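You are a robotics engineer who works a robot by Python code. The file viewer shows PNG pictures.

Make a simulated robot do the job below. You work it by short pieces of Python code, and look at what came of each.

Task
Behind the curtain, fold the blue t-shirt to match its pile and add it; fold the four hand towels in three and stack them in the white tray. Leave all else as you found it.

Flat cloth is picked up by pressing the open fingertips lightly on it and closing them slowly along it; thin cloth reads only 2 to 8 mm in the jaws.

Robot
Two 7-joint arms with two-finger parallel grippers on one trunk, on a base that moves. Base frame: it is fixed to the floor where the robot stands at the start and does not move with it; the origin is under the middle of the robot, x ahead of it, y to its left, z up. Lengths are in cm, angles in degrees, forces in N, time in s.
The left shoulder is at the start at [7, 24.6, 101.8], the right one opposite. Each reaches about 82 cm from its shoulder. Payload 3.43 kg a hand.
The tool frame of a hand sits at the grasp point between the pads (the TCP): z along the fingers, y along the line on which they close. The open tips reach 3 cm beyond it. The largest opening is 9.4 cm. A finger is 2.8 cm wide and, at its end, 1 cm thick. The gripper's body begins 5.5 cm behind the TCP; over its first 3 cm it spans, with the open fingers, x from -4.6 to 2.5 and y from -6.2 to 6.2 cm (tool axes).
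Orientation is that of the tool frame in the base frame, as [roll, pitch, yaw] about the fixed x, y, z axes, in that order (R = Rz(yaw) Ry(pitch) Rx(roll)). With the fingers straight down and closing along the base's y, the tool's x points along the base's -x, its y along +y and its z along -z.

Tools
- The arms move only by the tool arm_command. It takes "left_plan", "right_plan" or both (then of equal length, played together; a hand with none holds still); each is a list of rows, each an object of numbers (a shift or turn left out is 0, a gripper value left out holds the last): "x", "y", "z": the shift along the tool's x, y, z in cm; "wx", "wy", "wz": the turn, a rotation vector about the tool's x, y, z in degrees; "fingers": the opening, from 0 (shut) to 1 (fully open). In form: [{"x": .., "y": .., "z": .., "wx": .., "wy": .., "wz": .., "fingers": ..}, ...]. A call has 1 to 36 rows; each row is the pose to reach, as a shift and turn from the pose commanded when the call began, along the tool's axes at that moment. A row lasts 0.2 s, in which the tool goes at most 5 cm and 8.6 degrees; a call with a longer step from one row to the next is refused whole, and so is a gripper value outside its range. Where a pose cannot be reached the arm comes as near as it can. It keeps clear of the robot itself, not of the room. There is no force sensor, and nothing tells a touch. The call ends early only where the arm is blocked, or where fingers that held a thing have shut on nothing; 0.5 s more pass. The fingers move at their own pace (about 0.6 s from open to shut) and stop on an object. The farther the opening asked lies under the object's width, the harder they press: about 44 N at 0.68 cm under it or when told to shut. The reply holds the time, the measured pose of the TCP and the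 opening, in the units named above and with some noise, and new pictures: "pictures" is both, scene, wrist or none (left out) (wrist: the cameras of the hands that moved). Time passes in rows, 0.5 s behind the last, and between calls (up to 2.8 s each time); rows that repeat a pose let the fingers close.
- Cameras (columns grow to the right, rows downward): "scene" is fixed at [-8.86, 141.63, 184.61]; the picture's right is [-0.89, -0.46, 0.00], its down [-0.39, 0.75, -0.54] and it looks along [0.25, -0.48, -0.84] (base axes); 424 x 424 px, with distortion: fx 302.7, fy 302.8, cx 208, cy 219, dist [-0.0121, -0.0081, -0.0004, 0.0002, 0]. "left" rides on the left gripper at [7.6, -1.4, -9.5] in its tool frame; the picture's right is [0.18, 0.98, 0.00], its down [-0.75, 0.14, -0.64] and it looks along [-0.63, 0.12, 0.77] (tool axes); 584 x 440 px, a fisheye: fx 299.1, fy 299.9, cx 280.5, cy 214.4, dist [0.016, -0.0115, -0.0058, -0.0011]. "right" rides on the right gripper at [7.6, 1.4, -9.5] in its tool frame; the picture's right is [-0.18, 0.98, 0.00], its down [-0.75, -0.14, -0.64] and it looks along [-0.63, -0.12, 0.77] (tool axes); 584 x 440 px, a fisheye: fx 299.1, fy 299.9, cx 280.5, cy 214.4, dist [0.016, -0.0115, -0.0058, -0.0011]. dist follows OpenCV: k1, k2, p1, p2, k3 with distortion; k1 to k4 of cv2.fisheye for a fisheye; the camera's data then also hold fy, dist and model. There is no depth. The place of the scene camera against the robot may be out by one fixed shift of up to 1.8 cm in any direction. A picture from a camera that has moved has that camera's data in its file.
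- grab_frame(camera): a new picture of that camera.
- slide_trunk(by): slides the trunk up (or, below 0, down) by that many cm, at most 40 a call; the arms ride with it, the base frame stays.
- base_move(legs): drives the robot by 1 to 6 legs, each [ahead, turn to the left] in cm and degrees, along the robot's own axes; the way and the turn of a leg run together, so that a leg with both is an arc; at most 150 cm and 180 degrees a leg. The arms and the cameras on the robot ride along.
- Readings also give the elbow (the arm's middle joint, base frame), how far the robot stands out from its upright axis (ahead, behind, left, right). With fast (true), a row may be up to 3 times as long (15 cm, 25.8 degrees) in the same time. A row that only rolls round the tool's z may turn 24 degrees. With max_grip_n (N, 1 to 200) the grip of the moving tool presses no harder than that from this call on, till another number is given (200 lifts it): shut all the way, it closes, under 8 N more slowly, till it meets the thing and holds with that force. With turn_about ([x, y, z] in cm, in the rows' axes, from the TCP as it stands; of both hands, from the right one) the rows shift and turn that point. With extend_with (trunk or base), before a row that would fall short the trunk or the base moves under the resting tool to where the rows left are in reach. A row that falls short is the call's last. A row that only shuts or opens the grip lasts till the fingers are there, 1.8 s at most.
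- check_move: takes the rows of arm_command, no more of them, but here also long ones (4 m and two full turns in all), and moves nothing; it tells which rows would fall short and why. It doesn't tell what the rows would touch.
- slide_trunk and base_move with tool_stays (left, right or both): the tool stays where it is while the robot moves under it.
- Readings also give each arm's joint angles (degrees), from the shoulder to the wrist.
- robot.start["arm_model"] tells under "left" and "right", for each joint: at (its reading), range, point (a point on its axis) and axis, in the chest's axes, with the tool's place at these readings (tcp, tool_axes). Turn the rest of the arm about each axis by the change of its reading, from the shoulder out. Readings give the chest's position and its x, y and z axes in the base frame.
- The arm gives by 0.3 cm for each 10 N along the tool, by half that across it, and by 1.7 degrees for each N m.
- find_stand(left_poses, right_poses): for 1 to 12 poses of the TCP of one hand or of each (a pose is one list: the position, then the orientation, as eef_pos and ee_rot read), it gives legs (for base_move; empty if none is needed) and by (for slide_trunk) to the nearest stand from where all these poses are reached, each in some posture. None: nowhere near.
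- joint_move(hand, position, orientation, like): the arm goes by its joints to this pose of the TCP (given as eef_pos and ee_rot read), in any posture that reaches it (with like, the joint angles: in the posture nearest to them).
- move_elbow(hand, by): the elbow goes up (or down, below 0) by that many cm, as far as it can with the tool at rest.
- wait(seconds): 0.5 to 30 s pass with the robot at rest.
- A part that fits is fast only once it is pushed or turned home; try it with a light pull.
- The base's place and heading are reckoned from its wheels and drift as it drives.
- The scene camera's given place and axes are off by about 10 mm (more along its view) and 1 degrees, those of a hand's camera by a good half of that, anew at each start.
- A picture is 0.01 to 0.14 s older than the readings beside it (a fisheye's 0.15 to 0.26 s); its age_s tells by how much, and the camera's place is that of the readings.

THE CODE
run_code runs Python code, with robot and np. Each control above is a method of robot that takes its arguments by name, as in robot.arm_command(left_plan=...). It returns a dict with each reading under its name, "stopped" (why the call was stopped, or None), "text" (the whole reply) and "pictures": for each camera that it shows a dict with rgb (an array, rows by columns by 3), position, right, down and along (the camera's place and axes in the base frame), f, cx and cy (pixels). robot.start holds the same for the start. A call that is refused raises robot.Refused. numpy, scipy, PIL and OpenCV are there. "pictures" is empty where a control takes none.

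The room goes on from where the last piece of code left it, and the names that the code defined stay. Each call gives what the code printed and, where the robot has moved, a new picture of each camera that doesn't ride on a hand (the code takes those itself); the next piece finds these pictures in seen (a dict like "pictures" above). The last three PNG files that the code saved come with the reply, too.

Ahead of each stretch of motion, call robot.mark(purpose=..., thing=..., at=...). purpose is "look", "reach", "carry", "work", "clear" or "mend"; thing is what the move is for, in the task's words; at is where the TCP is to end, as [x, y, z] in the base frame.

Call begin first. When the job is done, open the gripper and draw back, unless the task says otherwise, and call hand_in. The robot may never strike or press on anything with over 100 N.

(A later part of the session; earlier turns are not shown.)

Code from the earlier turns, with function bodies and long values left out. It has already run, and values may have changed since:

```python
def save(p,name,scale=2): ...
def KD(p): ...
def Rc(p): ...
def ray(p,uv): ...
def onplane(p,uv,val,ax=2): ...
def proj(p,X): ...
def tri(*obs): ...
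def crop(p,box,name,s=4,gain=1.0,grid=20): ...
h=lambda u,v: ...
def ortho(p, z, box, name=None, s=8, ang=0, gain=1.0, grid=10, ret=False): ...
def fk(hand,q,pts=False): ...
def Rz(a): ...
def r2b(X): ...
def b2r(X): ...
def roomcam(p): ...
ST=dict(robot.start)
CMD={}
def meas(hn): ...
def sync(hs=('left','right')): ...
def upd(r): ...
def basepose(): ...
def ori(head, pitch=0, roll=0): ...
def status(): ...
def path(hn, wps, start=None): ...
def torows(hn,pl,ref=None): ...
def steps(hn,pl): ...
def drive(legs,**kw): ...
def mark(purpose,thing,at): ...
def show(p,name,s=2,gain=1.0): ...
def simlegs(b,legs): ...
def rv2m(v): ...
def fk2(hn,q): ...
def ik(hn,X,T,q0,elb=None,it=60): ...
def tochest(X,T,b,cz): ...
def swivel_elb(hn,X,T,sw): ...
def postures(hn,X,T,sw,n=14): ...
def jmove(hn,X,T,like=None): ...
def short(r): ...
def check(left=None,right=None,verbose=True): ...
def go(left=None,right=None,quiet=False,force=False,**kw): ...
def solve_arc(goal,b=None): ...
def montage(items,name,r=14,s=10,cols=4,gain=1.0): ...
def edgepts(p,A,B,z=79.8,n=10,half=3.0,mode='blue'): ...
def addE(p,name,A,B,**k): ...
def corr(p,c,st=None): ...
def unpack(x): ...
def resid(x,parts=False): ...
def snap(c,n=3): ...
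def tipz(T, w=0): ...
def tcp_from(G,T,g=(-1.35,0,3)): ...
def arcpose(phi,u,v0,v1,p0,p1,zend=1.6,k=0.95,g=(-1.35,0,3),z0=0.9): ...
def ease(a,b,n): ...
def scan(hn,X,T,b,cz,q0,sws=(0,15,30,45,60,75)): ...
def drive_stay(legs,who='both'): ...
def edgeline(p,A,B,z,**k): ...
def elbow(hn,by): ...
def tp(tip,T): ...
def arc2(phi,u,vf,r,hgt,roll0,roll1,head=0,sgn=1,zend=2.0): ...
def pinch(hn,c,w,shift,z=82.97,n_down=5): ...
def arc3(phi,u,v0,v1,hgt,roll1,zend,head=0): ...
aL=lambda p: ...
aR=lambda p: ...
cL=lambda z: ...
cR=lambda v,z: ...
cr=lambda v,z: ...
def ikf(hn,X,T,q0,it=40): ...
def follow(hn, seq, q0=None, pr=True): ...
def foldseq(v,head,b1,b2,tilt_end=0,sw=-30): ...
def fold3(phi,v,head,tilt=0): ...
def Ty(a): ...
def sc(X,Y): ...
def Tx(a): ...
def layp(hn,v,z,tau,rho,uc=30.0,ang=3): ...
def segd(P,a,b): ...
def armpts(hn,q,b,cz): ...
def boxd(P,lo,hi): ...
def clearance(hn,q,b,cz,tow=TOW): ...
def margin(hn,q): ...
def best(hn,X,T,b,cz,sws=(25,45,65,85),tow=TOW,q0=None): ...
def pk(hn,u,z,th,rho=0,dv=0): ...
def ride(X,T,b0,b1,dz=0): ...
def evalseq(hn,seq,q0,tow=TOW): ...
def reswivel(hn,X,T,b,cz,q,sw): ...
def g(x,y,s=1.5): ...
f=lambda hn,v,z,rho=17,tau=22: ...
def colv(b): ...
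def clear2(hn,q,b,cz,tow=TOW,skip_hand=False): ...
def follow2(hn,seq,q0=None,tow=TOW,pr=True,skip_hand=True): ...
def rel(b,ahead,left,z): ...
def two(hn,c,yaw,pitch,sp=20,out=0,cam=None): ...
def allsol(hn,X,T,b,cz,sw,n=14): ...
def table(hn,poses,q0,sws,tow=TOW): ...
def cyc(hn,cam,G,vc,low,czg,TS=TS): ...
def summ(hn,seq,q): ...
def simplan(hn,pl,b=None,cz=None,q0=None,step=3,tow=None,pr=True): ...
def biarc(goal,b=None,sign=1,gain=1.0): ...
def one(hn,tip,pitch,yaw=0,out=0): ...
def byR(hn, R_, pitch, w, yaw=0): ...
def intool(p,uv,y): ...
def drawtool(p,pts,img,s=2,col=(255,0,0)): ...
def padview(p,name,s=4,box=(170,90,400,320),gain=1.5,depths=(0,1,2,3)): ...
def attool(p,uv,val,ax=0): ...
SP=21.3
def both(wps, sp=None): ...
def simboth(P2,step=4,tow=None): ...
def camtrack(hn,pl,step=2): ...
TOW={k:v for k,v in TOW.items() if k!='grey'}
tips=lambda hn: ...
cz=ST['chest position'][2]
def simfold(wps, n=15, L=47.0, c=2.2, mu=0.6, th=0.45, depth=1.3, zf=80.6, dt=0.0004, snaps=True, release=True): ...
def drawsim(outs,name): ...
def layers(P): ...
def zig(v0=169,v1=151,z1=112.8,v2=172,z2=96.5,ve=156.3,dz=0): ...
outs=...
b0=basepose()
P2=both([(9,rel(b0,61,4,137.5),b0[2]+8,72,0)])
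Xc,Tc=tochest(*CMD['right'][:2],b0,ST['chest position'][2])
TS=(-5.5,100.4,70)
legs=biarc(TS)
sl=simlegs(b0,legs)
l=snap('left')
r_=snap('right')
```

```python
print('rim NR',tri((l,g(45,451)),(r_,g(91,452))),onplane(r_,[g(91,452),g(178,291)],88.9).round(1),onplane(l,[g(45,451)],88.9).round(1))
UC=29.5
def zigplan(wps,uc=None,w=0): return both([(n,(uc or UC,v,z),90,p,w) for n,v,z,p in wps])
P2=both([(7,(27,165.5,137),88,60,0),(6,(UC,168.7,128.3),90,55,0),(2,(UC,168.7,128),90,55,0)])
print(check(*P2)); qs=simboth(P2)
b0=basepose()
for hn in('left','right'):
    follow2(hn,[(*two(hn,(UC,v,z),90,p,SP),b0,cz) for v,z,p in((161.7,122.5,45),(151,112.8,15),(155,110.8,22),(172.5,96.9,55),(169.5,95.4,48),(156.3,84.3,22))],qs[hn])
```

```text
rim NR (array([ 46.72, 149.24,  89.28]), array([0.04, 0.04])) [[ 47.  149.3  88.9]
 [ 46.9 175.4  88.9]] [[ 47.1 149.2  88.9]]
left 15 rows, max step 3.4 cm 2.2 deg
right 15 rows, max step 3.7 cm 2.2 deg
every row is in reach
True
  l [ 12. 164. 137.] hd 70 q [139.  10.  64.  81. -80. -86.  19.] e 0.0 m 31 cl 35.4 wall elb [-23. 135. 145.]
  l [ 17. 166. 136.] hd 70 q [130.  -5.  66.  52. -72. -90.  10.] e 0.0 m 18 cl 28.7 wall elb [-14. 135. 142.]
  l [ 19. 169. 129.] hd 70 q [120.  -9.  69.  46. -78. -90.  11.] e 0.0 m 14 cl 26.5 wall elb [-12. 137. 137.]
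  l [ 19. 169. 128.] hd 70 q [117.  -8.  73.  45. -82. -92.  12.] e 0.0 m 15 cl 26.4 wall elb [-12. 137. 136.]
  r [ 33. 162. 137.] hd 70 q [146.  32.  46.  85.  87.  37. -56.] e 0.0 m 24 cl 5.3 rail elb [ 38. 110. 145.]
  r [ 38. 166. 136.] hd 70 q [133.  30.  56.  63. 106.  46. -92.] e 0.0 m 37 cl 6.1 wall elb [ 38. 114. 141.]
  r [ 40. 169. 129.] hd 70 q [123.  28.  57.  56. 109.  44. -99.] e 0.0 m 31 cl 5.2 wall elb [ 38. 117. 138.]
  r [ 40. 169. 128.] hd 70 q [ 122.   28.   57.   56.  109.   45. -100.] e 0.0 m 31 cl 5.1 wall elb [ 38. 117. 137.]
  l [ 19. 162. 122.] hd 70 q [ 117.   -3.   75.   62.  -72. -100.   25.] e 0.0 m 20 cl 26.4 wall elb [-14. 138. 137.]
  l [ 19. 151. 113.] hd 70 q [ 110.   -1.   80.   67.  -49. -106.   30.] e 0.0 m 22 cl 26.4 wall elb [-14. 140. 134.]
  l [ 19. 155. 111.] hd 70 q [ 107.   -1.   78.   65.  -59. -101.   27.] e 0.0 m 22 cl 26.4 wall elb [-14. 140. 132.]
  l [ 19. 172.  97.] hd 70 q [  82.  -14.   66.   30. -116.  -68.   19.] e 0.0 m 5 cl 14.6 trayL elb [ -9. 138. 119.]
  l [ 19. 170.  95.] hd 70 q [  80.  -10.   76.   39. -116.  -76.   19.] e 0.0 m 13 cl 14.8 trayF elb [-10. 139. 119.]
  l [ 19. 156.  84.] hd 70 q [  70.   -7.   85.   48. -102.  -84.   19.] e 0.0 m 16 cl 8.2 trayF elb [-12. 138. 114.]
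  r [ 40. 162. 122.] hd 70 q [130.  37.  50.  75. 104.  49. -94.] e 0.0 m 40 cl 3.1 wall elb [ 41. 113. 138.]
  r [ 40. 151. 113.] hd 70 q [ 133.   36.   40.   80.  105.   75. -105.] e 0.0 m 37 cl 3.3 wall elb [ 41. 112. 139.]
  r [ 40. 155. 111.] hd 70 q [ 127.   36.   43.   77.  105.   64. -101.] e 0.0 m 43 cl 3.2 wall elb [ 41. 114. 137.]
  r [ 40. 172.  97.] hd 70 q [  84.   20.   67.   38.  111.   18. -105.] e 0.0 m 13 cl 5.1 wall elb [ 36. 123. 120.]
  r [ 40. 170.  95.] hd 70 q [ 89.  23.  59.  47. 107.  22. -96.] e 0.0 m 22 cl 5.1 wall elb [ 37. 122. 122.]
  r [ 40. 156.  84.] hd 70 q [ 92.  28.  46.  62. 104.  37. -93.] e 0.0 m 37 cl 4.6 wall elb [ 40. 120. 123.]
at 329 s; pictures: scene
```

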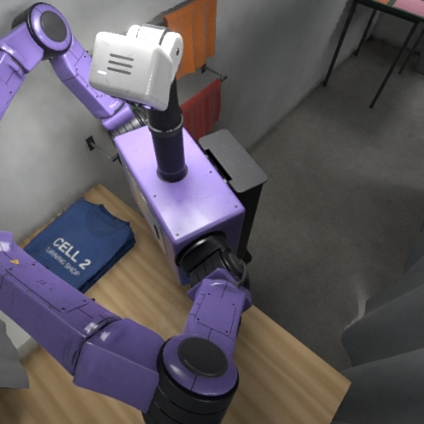

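```python
P2=both([(9,(28,166,137),89,60,0),(6,(UC,169,128.6),90,54,0)])
go(*P2)
l=snap('left'); r_=snap('right'); s=snap('scene',5)
show(l,'l.png',1.5,1.1); show(r_,'r.png',1.5,1.1)
```

```text
t 334.5 stopped None base [ -5.96 100.67  70.4 ] chest z 124.33 out [81.0, 27.0, 31.0, 42.0]
  left [ 18.94 166.67 130.25] err [ 0.09  0.09 -0.11] rot err 0.1 w 0.26 elbow [-10.53 135.82 137.1 ] q [120. -12.  64.  40. -72. -87.   8.]
  right [ 40.16 166.63 130.28] err [ 0.01  0.06 -0.08] rot err 0.3 w 0.3 elbow [ 37.34 118.06 136.8 ] q [ 120.   26.   59.   51.  109.   48. -103.]
at 335 s; pictures: scene, l.png, r.png
```

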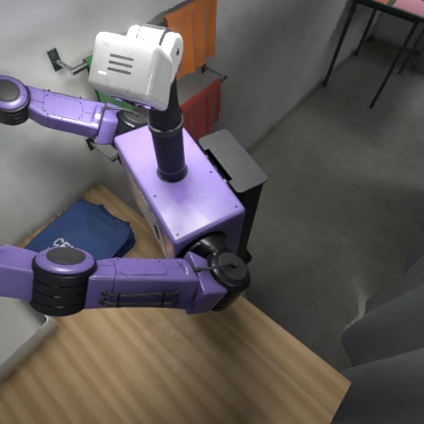

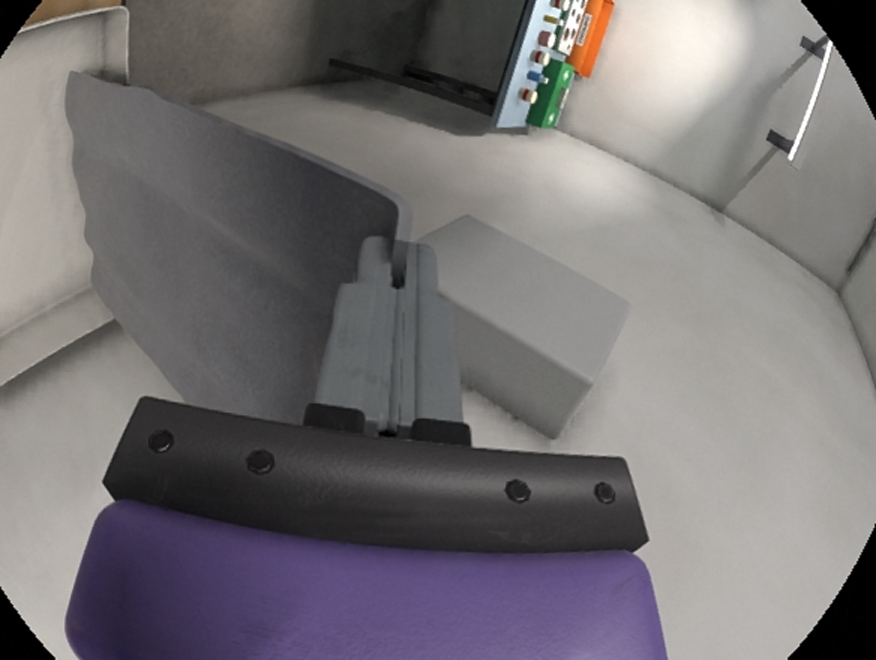

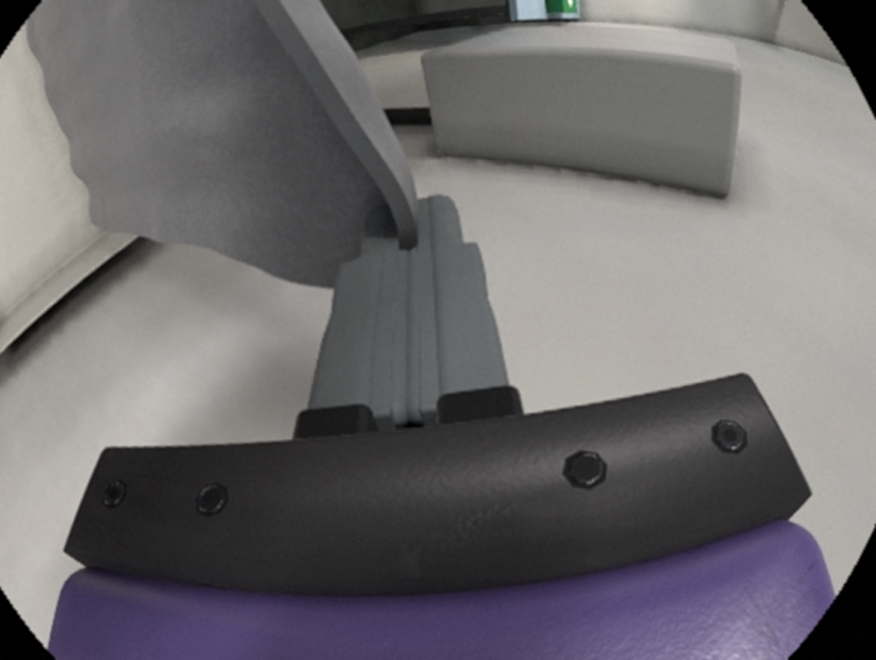

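```python
print('R corner',tri((l,g(93,283)),(r_,g(90,222))))
for z in(82,83,84): print(z,onplane(l,[g(70,71),g(66,110),g(73,150),g(85,235),g(93,283)],z).round(1).tolist(),onplane(r_,[g(90,222)],z).round(1))
crop(l,(0,0,150,260),'c.png',s=4,gain=1.3); crop(r_,(0,0,150,260),'d.png',s=4,gain=1.3)
ortho(l,83,(8,52,150,180),'ol.png',s=18,gain=1.2,grid=5)
```

```text
R corner (array([ 43.58, 168.48,  85.09]), array([0.15, 0.15]))
82 [[18.0, 170.5, 82.0], [22.3, 169.8, 82.0], [27.3, 170.1, 82.0], [38.5, 169.8, 82.0], [45.6, 169.3, 82.0]] [[ 44.2 168.8  82. ]]
83 [[17.8, 170.3, 83.0], [22.1, 169.5, 83.0], [26.9, 169.9, 83.0], [37.9, 169.6, 83.0], [45.0, 169.1, 83.0]] [[ 44.  168.6  83. ]]
84 [[17.7, 170.0, 84.0], [21.9, 169.3, 84.0], [26.6, 169.7, 84.0], [37.4, 169.4, 84.0], [44.3, 168.9, 84.0]] [[ 43.8 168.5  84. ]]
at 335 s; pictures: c.png, d.png, ol.png
```

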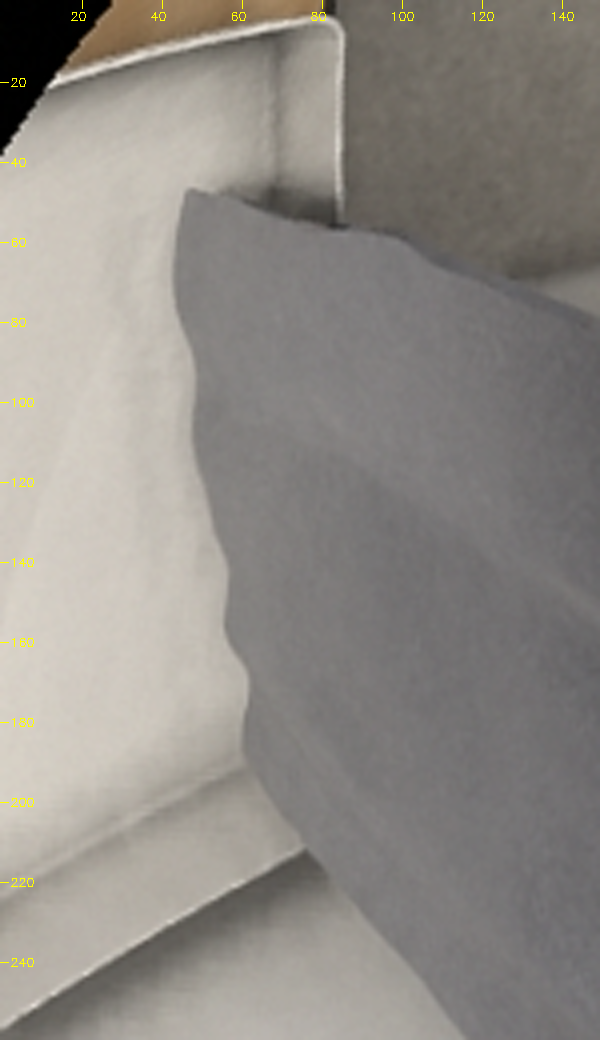

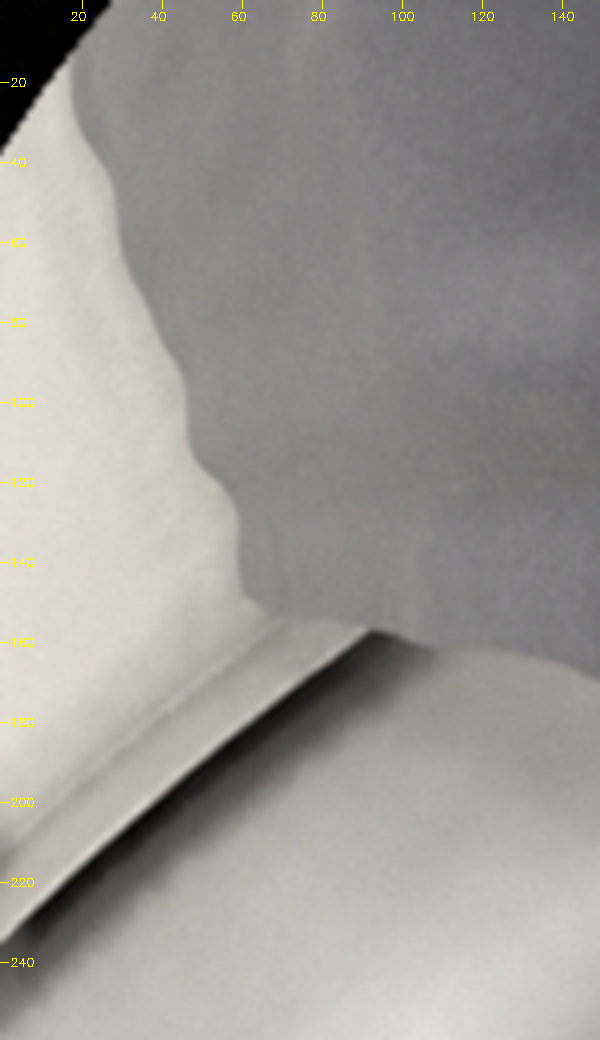

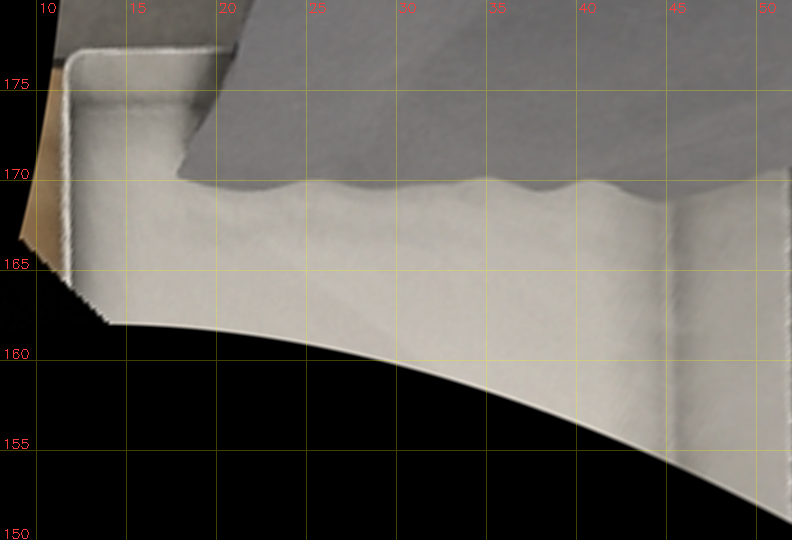

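```python
UC=28.4
mark('work','grey hand towel: fold in three in the tray',[UC,155.2,87])
P2=zigplan([(4,167.5,125.6,52),(4,162,122.3,43),(7,151,112.6,15)])
go(*P2)
l=snap('left'); r_=snap('right'); s=snap('scene',5)
show(l,'l.png',1.5,1.1); show(r_,'r.png',1.5,1.1); ortho(l,81,(8,52,145,180),'ol.png',s=18,gain=1.2,grid=5)
```

```text
t 338.4 stopped None base [ -5.96 100.67  70.4 ] chest z 124.35 out [66.0, 27.0, 31.0, 48.0]
  left [ 17.77 150.38 115.44] err [ 0.02  0.16 -0.06] rot err 0.2 w 0.26 elbow [-15.09 139.06 136.5 ] q [117.  -1.  70.  70. -43. -97.  25.]
  right [ 39.11 150.29 115.41] err [ 0.06  0.06 -0.09] rot err 0.2 w 0.3 elbow [ 40.69 112.17 139.1 ] q [ 132.   36.   41.   81.  104.   74. -103.]
at 339 s; pictures: scene, l.png, r.png, ol.png
```

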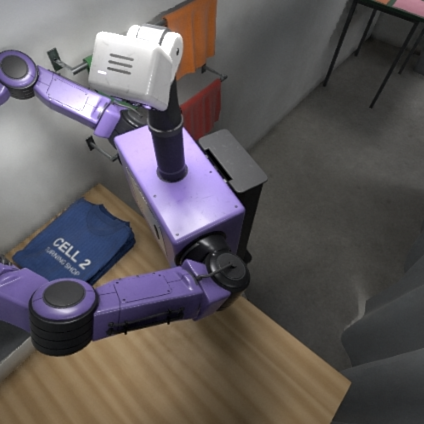

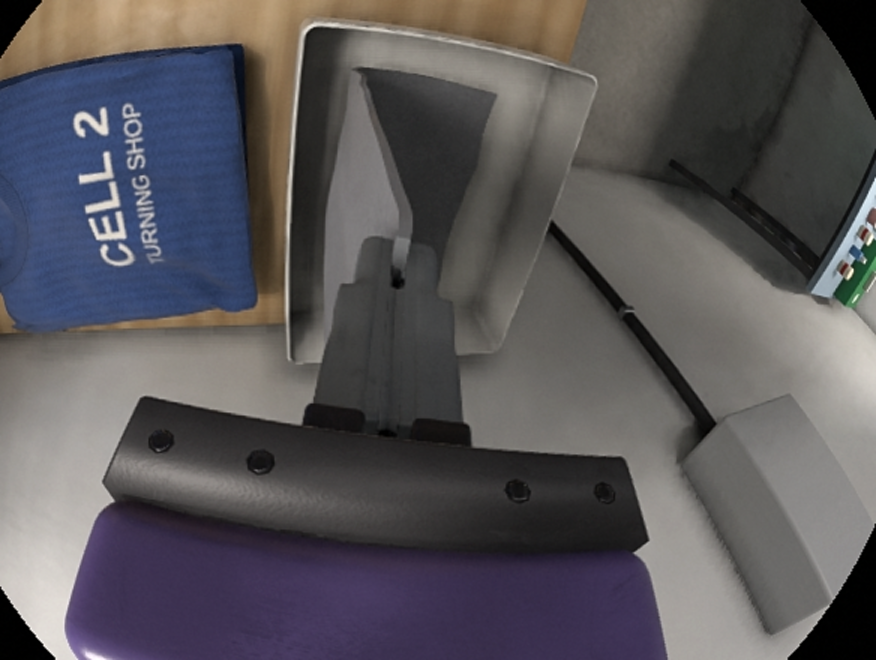

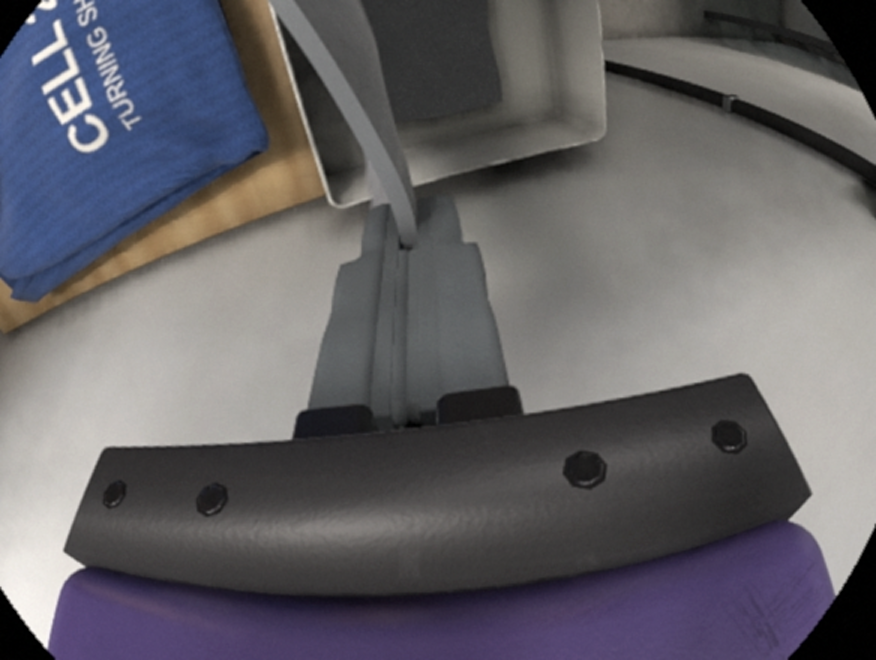

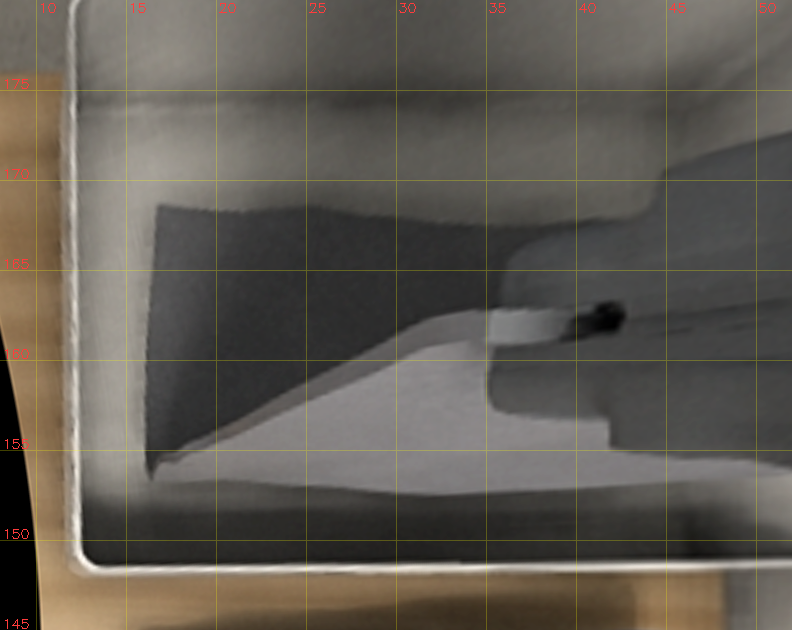

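```python
P2=zigplan([(3,154.7,110.9,22),(9,171.3,96.8,52)])
print(check(*P2))
go(*P2)
l=snap('left'); r_=snap('right'); s=snap('scene',5)
show(l,'l.png',1.5,1.2); show(r_,'r.png',1.5,1.2); ortho(l,81.3,(8,52,145,180),'ol.png',s=18,gain=1.3,grid=5)
```

```text
left 12 rows, max step 3.2 cm 3.3 deg
right 12 rows, max step 3.2 cm 3.3 deg
every row is in reach
True
t 342.7 stopped None base [ -5.96 100.67  70.4 ] chest z 124.35 out [83.0, 27.0, 31.0, 40.0]
  left [ 17.77 169.03  98.56] err [ 0.02  0.1  -0.09] rot err 0.4 w 0.26 elbow [ -8.92 138.15 123.  ] q [ 92. -14.  45.  39. -93. -64.  23.]
  right [ 39.13 169.01  98.61] err [ 0.08  0.08 -0.04] rot err 0.4 w 0.3 elbow [ 35.97 122.56 121.5 ] q [ 87.  20.  62.  42. 108.  20. -98.]
at 343 s; pictures: scene, l.png, r.png, ol.png
```

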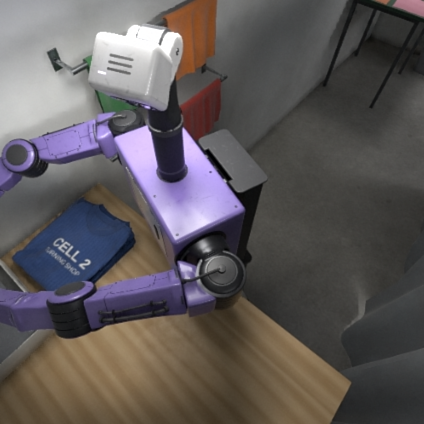

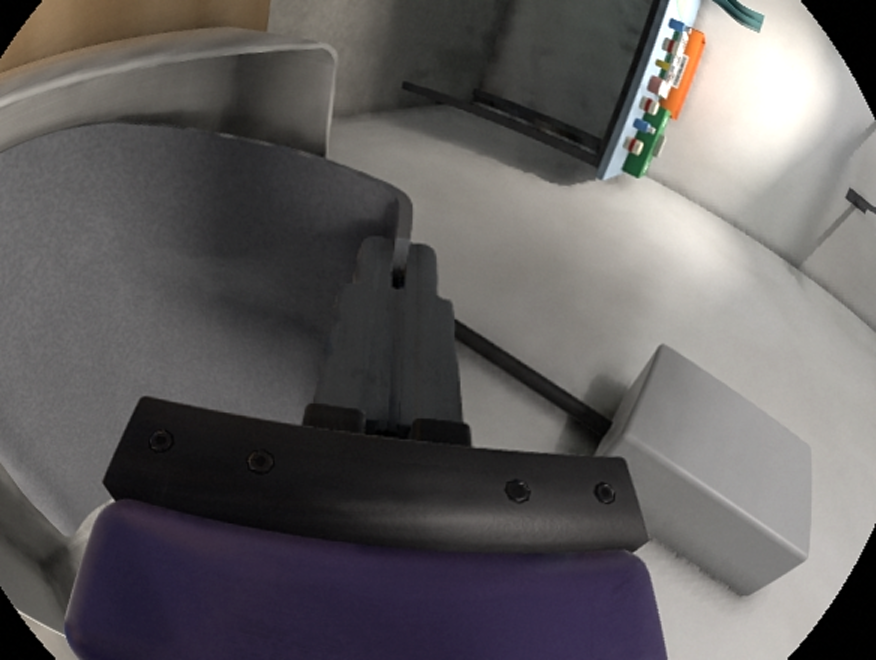

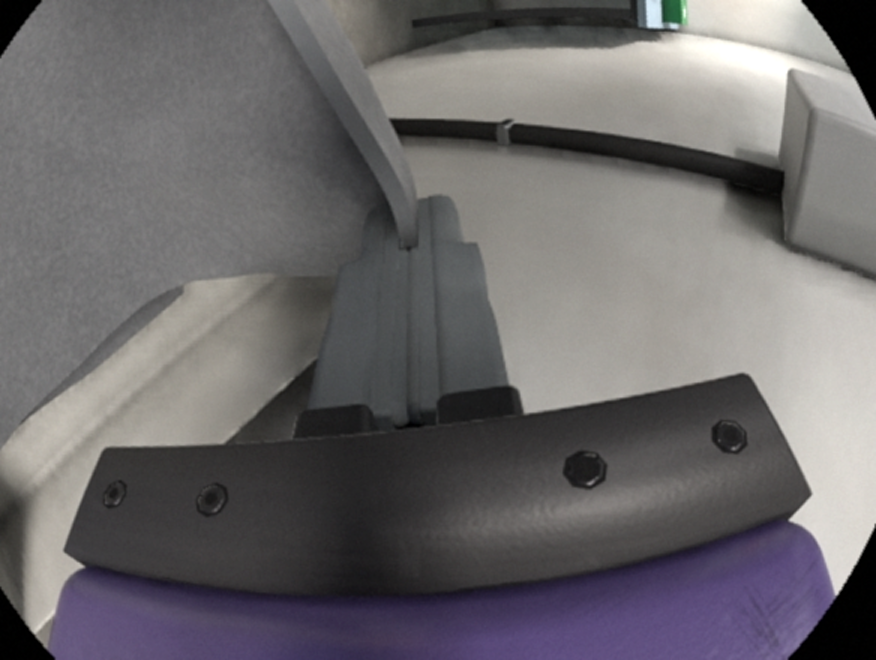

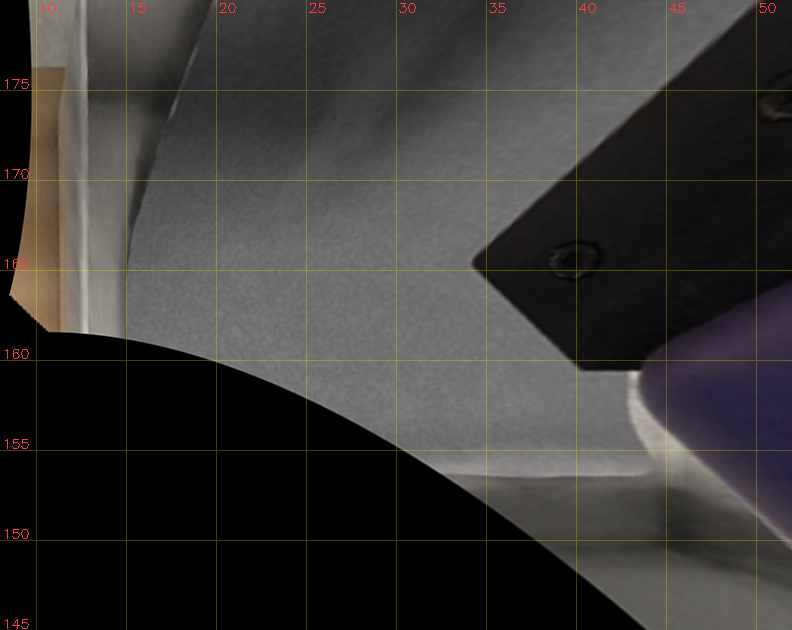

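```python
for u in(15.0,15.5):
    print(onplane(l,[g(*p) for p in((2,154),(30,141),(60,132),(95,126),(130,123),(180,127),(230,137),(330,158),(400,188))],u,0)[:,1:].round(1).tolist())
ortho(r_,81.3,(30,52,145,180),'or.png',s=22,gain=1.3,grid=5)
```

```text
[[161.3, 81.7], [162.8, 81.3], [164.4, 81.6], [166.0, 82.4], [167.5, 83.5], [169.0, 85.9], [170.0, 88.5], [171.9, 92.5], [172.2, 95.7]]
[[161.3, 79.9], [163.0, 79.4], [164.7, 79.7], [166.4, 80.6], [168.0, 81.8], [169.7, 84.4], [170.8, 87.2], [172.8, 91.6], [173.1, 95.0]]
at 343 s; pictures: or.png
```

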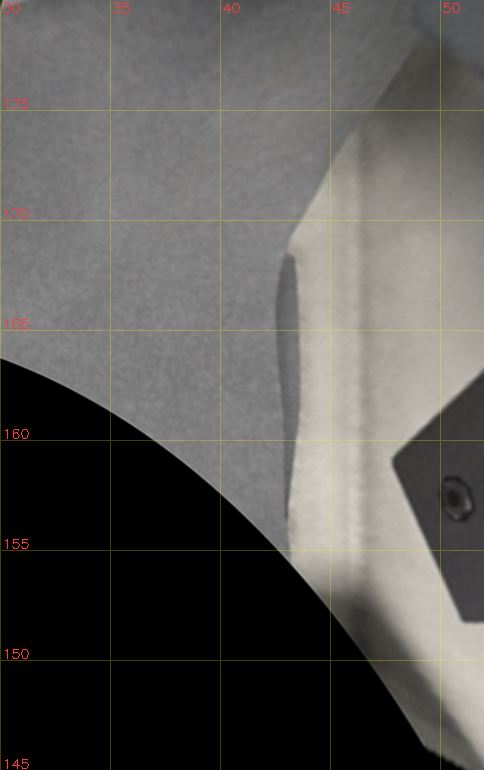

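```python
P2=zigplan([(3,169.0,94.7,46),(8,157.2,86.3,25),(3,155.6,84.4,22)])
print(check(*P2))
go(*P2)
l=snap('left'); r_=snap('right'); s=snap('scene',5)
show(l,'l.png',1.5,1.3); show(r_,'r.png',1.5,1.3); ortho(l,82,(8,52,145,180),'ol.png',s=18,gain=1.3,grid=5)
```

```text
left 14 rows, max step 2.0 cm 2.6 deg
right 14 rows, max step 2.0 cm 2.6 deg
every row is in reach
True
t 346.1 stopped None base [ -5.96 100.67  70.4 ] chest z 124.26 out [69.0, 27.0, 31.0, 44.0]
  left [ 17.76 154.5   87.13] err [ 0.01  0.02 -0.05] rot err 0.1 w 0.26 elbow [-10.61 139.19 120.9 ] q [ 87. -10.  54.  54. -77. -68.  22.]
  right [ 39.09 154.53  87.12] err [ 0.04  0.05 -0.06] rot err 0.1 w 0.3 elbow [ 39.48 119.9  124.  ] q [ 94.  28.  43.  65. 103.  36. -89.]
at 346 s; pictures: scene, l.png, r.png, ol.png
```

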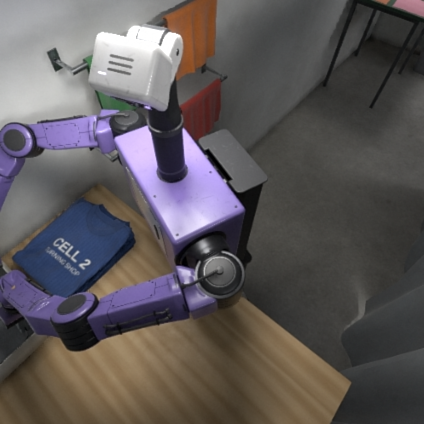

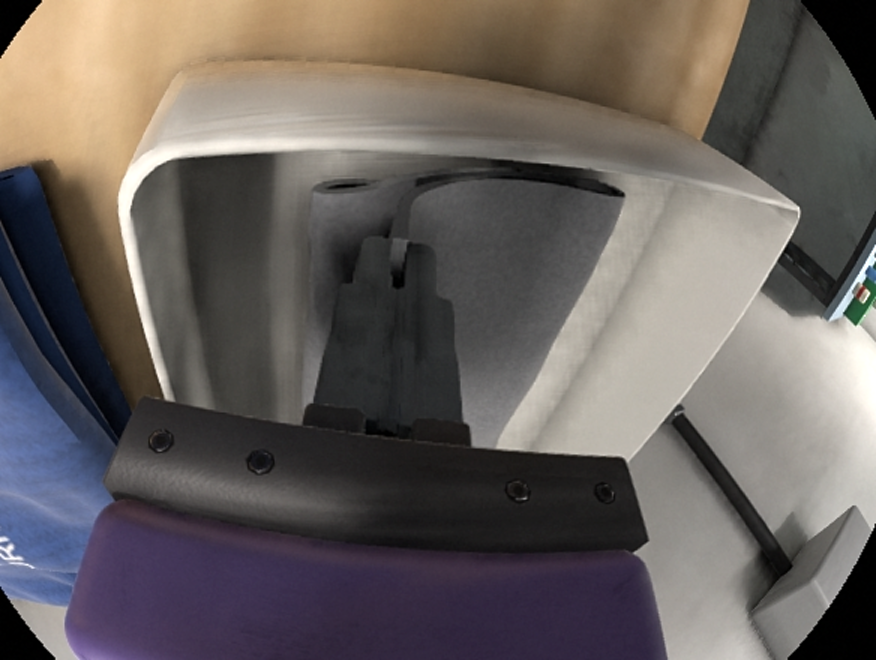

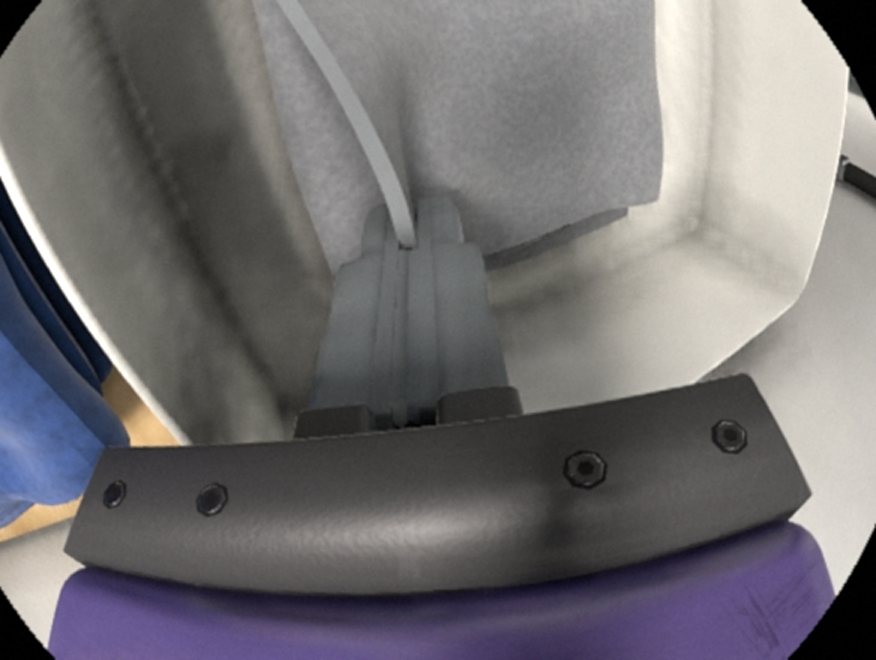

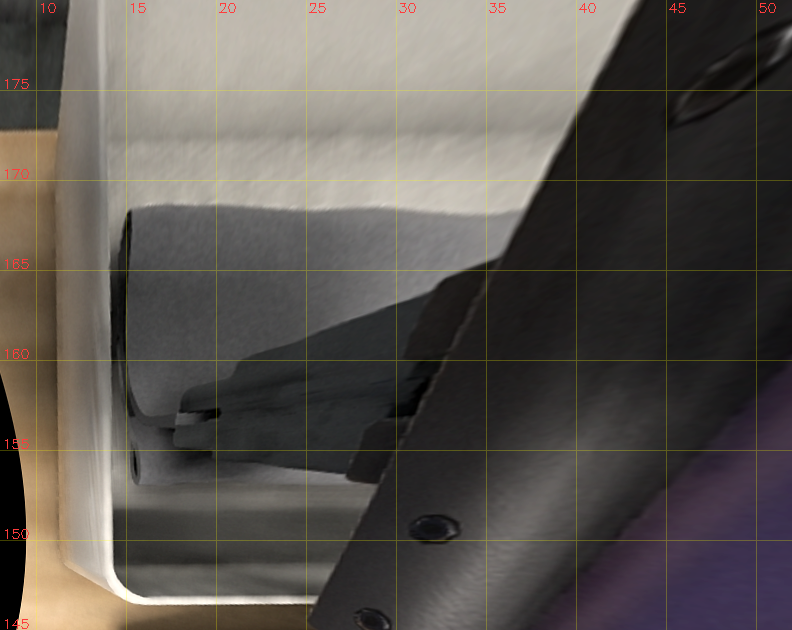

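```python
mark('clear','grey hand towel: let go in the tray',[UC,152,106])
P2=both([(3,(UC,155.6,84.5),90,21,2.2),(3,(UC,154.4,85.7),90,13,2.2),(3,(UC,154.3,92),90,12,2.6),(5,(UC-2,155,106),88,22,3.6)])
go(*P2)
l=snap('left'); r_=snap('right'); s=snap('scene',5)
show(l,'l.png',1.5,1.3); show(r_,'r.png',1.5,1.3); ortho(l,82,(8,52,145,180),'ol.png',s=18,gain=1.3,grid=5)
```

```text
t 349.8 stopped None base [ -5.96 100.67  70.4 ] chest z 124.26 out [68.0, 27.0, 31.0, 47.0]
  left [ 15.76 154.3  108.74] err [ 0.04  0.05 -0.04] rot err 0.2 w 3.56 elbow [-16.69 141.04 133.4 ] q [111.   4.  67.  75. -61. -88.  24.]
  right [ 37.01 153.52 108.77] err [ 0.    0.02 -0.01] rot err 0.1 w 3.7 elbow [ 40.5  114.69 136.6 ] q [124.  34.  42.  83. 102.  56. -88.]
at 350 s; pictures: scene, l.png, r.png, ol.png
```

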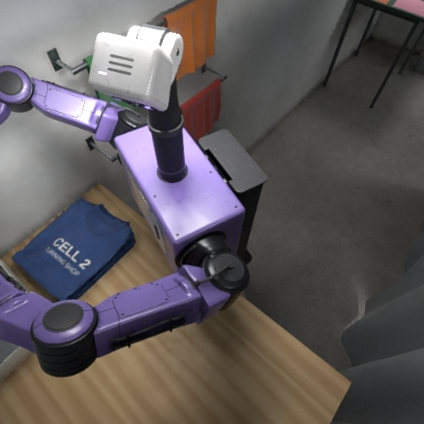

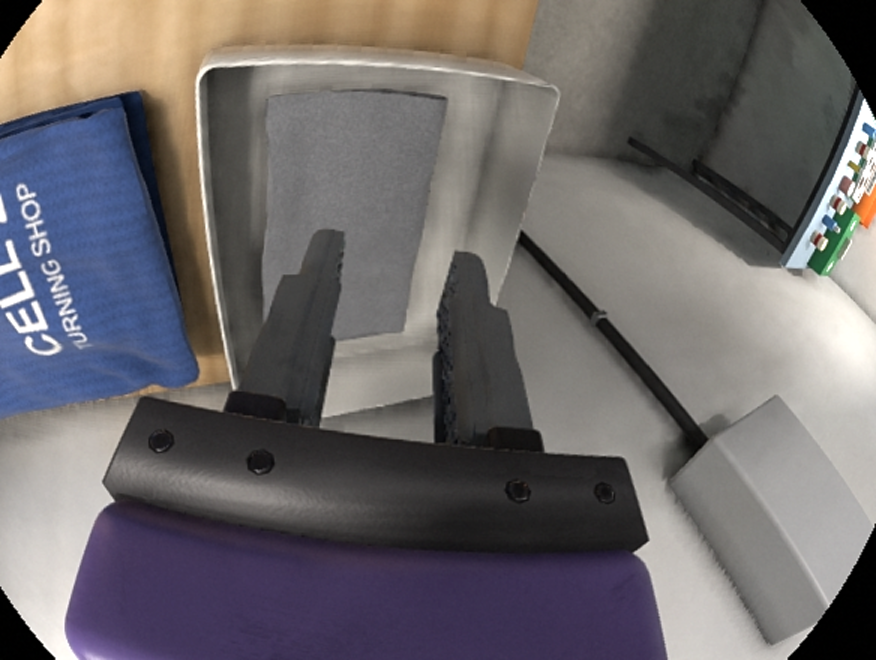

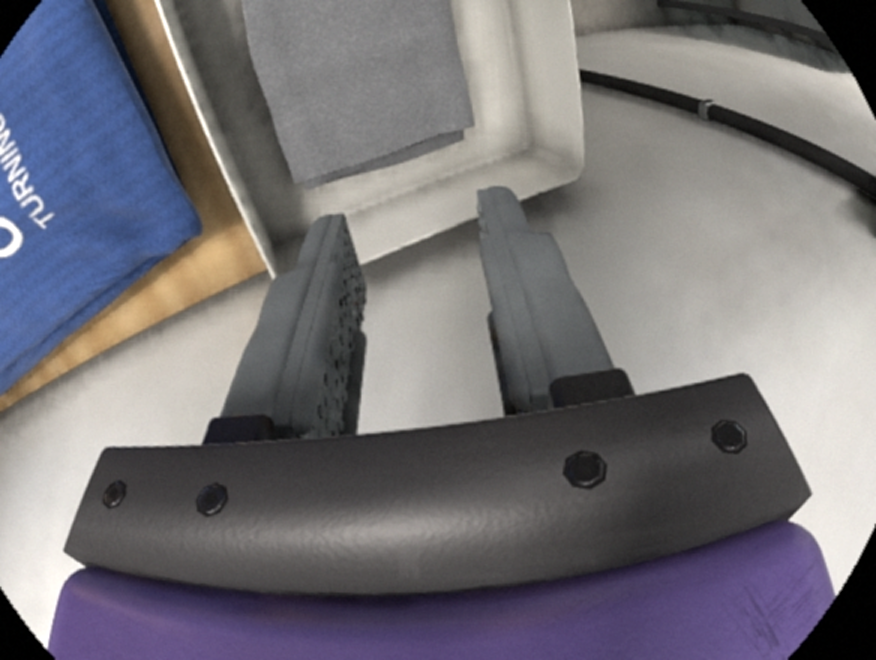

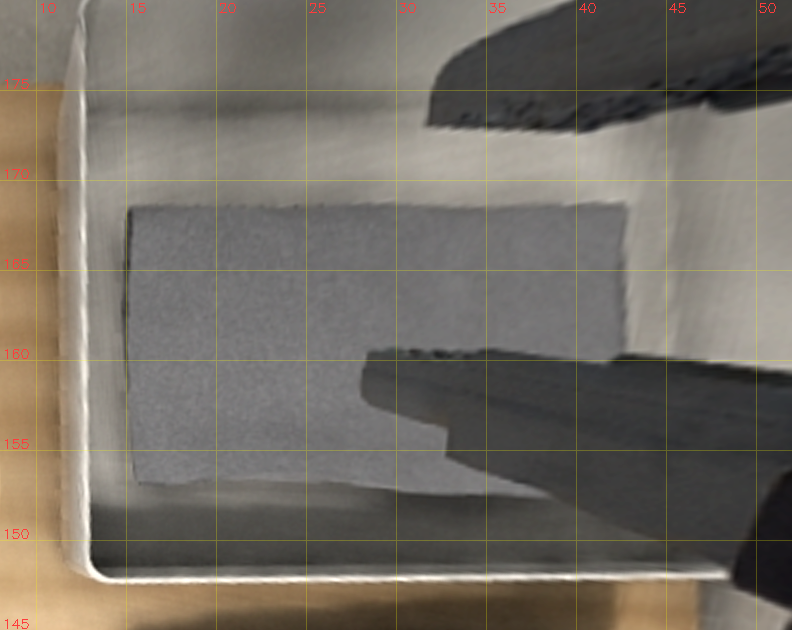

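```python
T1V=(l,r_)
b0=basepose(); cz=ST['chest position'][2]
P2=both([(10,rel(b0,60,4,110),b0[2],70,3.6)],sp=20.5)
print(check(*P2)); qs=simboth(P2)
legs=[[-25.1,-4.2],[-25.1,-52]]; sl=simlegs(b0,legs); G=tuple(sl[-1]); print(G)
for hn,pl in zip(('left','right'),P2):
    seq=[(*ride(*pl[-1][:2],b0,tuple(b)),tuple(b),cz) for b in sl[10::10]]
    seq+=[(*two(hn,(30,80,108),6,98),G,cz),(*two(hn,(36,81,108.5),0,120),G,cz),(*two(hn,(41,81,113.5),0,121),G,cz)]
    follow2(hn,seq,qs[hn])
```

```text
left 10 rows, max step 1.7 cm 5.1 deg
right 10 rows, max step 1.8 cm 5.1 deg
every row is in reach
True
  l [ 10. 158. 107.] hd 70 q [119.  17.  59. 102. -89. -77.  34.] e 0.0 m 40 cl 28.2 trayL elb [-24. 142. 137.]
  l [  4. 161. 109.] hd 70 q [ 123.   30.   49.  119. -121.  -76.   46.] e 0.0 m 25 cl 27.3 trayL elb [-31. 141. 137.]
  l [  1. 162. 110.] hd 70 q [ 123.   37.   44.  124. -139.  -78.   51.] e 0.0 m 20 cl 27.3 trayL elb [-34. 141. 136.]
  r [ 30. 155. 107.] hd 70 q [136.  28.  33. 106.  68.  35. -26.] e 0.0 m 34 cl 6.5 rail elb [ 38. 114. 141.]
  r [ 23. 155. 109.] hd 70 q [133.  19.  38. 116.  22.  60.  16.] e 0.0 m 28 cl 9.0 rail elb [ 34. 117. 142.]
  r [ 20. 155. 110.] hd 70 q [131.  10.  39. 117.  12.  76.  24.] e 0.0 m 27 cl 11.4 rail elb [ 31. 120. 141.]
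(np.float64(-33.75897474246507), np.float64(61.70122708513793), np.float64(14.19999999999991))
  l [ -1. 150. 110.] hd 68 q [ 123.   37.   44.  124. -139.  -78.   51.] e 0.0 m 20 cl 28.7 curtain elb [-37. 130. 136.]
  l [ -4. 138. 110.] hd 66 q [ 123.   37.   44.  124. -139.  -78.   51.] e 0.0 m 20 cl 25.4 curtain elb [-41. 120. 136.]
  l [ 14. 117. 110.] hd 40 q [ 123.   37.   44.  124. -139.  -78.   51.] e 0.0 m 20 cl 27.8 pile elb [-27. 117. 136.]
  l [ 21.  90. 110.] hd 14 q [ 123.   37.   44.  124. -139.  -78.   51.] e 0.0 m 20 cl 30.4 grey elb [-16. 108. 136.]
  l [ 29.  90. 108.] hd 14 q [ 119.   -6.   11.  100. -150.  -95.  112.] e 0.0 m 14 cl 20.6 grey elb [ -6.  90. 135.]
  l [ 36.  91. 108.] hd 14 q [  95.  -11.   -0.   61. -150. -105.  126.] e 0.0 m 12 cl 10.9 grey elb [ -4.  89. 124.]
  l [ 41.  91. 114.] hd 14 q [  94.  -14.   -7.   47. -151.  -89.  122.] e 0.0 m 9 cl 5.9 grey elb [ -4.  88. 123.]
  r [ 18. 142. 110.] hd 68 q [131.  10.  39. 117.  12.  76.  24.] e 0.0 m 27 cl 10.0 rail elb [ 27. 107. 141.]
  r [ 15. 130. 110.] hd 66 q [131.  10.  39. 117.  12.  76.  24.] e 0.0 m 27 cl 11.1 green elb [ 23.  94. 141.]
  r [ 27. 101. 110.] hd 40 q [131.  10.  39. 117.  12.  76.  24.] e 0.0 m 27 cl 15.1 green elb [ 18.  66. 141.]
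  r [ 26.  70. 110.] hd 14 q [131.  10.  39. 117.  12.  76.  24.] e 0.0 m 27 cl 26.0 green elb [  2.  42. 141.]
  r [ 31.  70. 108.] hd 14 q [114.  -6.  28.  98. -16. 110.  26.] e 0.0 m 17 cl 18.6 grey elb [  4.  50. 133.]
  r [ 36.  71. 108.] hd 14 q [ 91.  -7.  29.  64. -40. 123.  12.] e 0.0 m 16 cl 10.9 grey elb [  6.  52. 122.]
  r [ 41.  71. 114.] hd 14 q [ 92.  -4.  34.  57. -38. 109.  16.] e 0.0 m 19 cl 5.9 grey elb [  6.  50. 123.]
at 350 s; pictures: scene
```

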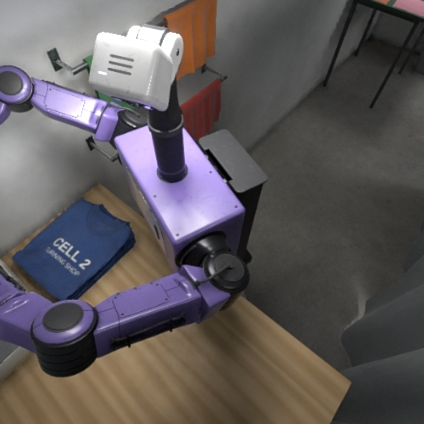

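```python
TOW={k:v for k,v in TOW.items() if k!='grey'}
mark('reach','green hand towel: its bottom edge',[38,81,112])
legs=biarc((-32,67,11),sign=-1); print(np.round(legs,1)); sl=simlegs(b0,legs); print(max(colv(b) for b in sl))
for hn,pl in zip(('left','right'),P2):
    print(hn,[ (ride(*pl[-1][:2],b0,tuple(b))[0][:2]).round(0).tolist() for b in sl[20::4]])
    print([round(clear2(hn,qs[hn],tuple(b),cz,TOW)[0]) for b in sl[::4]])
go(*P2)
legs[1][1]-=1.5
drive(legs)
l=snap('left',4); r_=snap('right',4); FAR2=(l,r_)
show(l,'l.png',1.5,1.1); show(r_,'r.png',1.5,1.1)
```

```text
[[-22.4  -7.1]
 [-22.4 -52.3]]
98.3714236400402
left [[-2.0, 138.0], [6.0, 130.0], [12.0, 122.0], [17.0, 113.0], [20.0, 102.0], [21.0, 92.0]]
[22, 22, 22, 23, 25, 26, 23, 21, 21, 19, 18]
right [[16.0, 128.0], [22.0, 118.0], [26.0, 107.0], [28.0, 95.0], [28.0, 83.0], [25.0, 72.0]]
[11, 10, 10, 10, 10, 10, 10, 12, 10, 11, 14]
t 352.4 stopped None base [ -5.96 100.67  70.4 ] chest z 124.32 out [61.0, 27.0, 48.0, 36.0]
  left [ -0.17 159.39 111.02] err [ 0.03  0.07 -0.01] rot err 0.3 w 3.56 elbow [-34.69 141.1  135.3 ] q [ 122.   38.   45.  124. -140.  -77.   50.]
  right [ 19.13 152.48 110.99] err [ 0.01  0.04 -0.04] rot err 0.4 w 3.7 elbow [ 31.32 119.61 140.9 ] q [130.  12.  40. 117.  10.  76.  22.]
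t 357.0 stopped None base [-32.02  66.7   10.5 ] chest z 124.32 out [61.0, 27.0, 48.0, 36.0]
  left [ 21.93  91.48 111.02] err [0. 0. 0.] rot err 0.0 w 3.56 elbow [-11.12 112.25 135.4 ] q [ 122.   38.   45.  124. -140.  -77.   50.]
  right [ 25.68  71.34 110.97] err [0. 0. 0.] rot err 0.0 w 3.7 elbow [  3.34  44.56 140.9 ] q [129.  11.  40. 116.  11.  77.  22.]
at 357 s; pictures: scene, l.png, r.png
```

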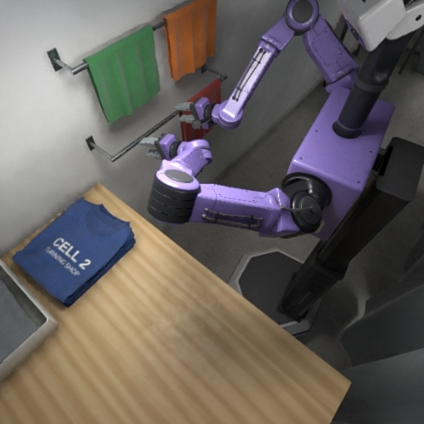

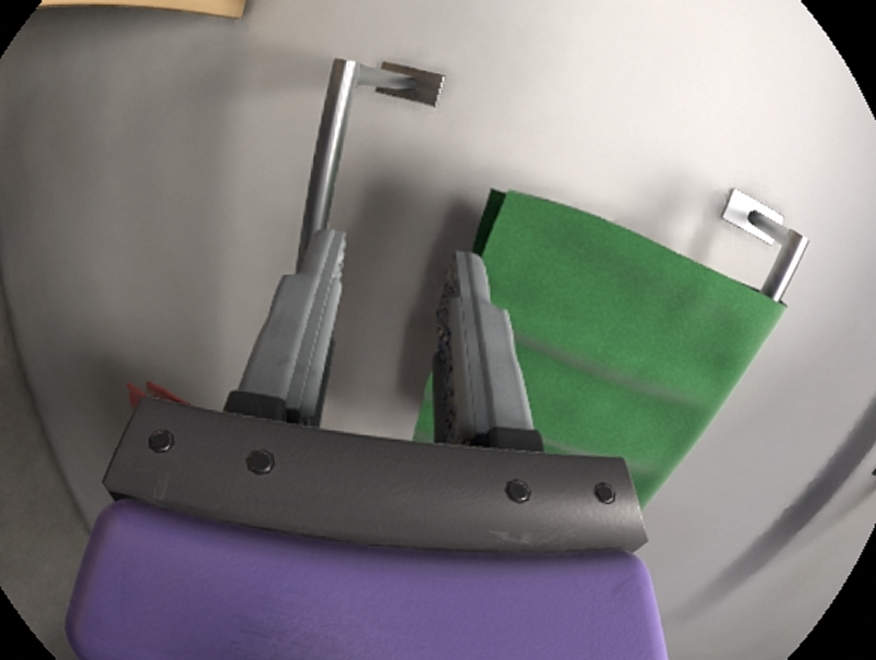

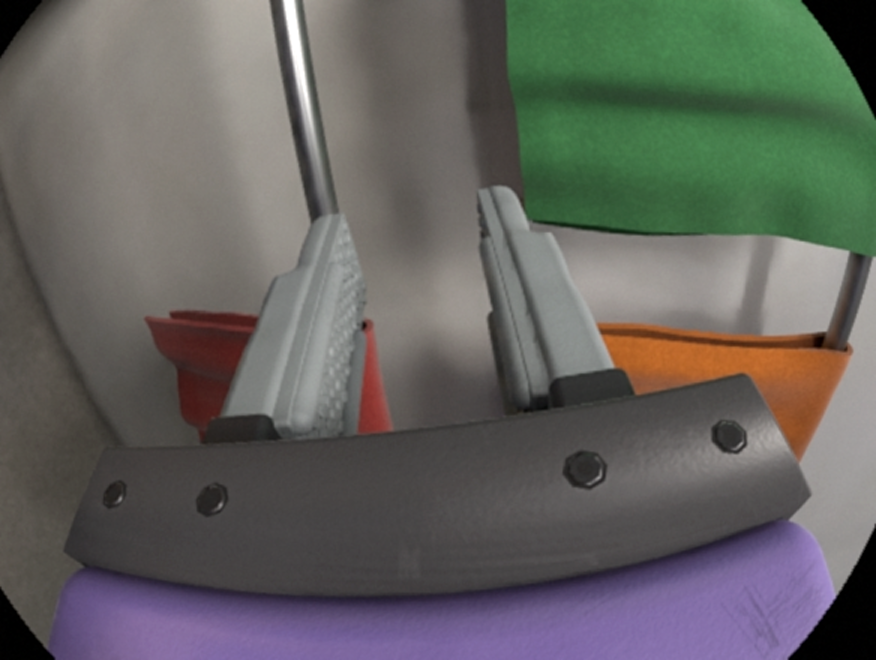

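```python
P2=both([(5,(30,81.5,108.8),5,96,3.8),(5,(35,81.3,108),0,121,3.8)],sp=20)
go(*P2)
l=snap('left',5); r_=snap('right',5); NEAR2=(l,r_)
show(l,'l.png',2,1.3); show(r_,'r.png',2,1.3)
print(l['position'],r_['position'],FAR2[0]['position'],FAR2[1]['position'])
```

```text
t 359.6 stopped None base [-32.02  66.7   10.5 ] chest z 124.35 out [72.0, 27.0, 32.0, 31.0]
  left [ 32.4   91.34 106.43] err [-0.03  0.04 -0.02] rot err 0.4 w 3.89 elbow [ -1.08  98.9  124.5 ] q [  96.    4.   21.   74. -163. -115.  113.]
  right [ 32.46  71.34 106.47] err [0.03 0.04 0.02] rot err 0.2 w 3.7 elbow [  5.44  56.98 125.  ] q [ 97. -14.  18.  74. -34. 132.  17.]
[ 24.55 100.25 100.71] [ 24.64  78.06 103.12] [ 11.07  98.52 113.58] [ 17.05  76.58 114.95]
at 360 s; pictures: scene, l.png, r.png
```

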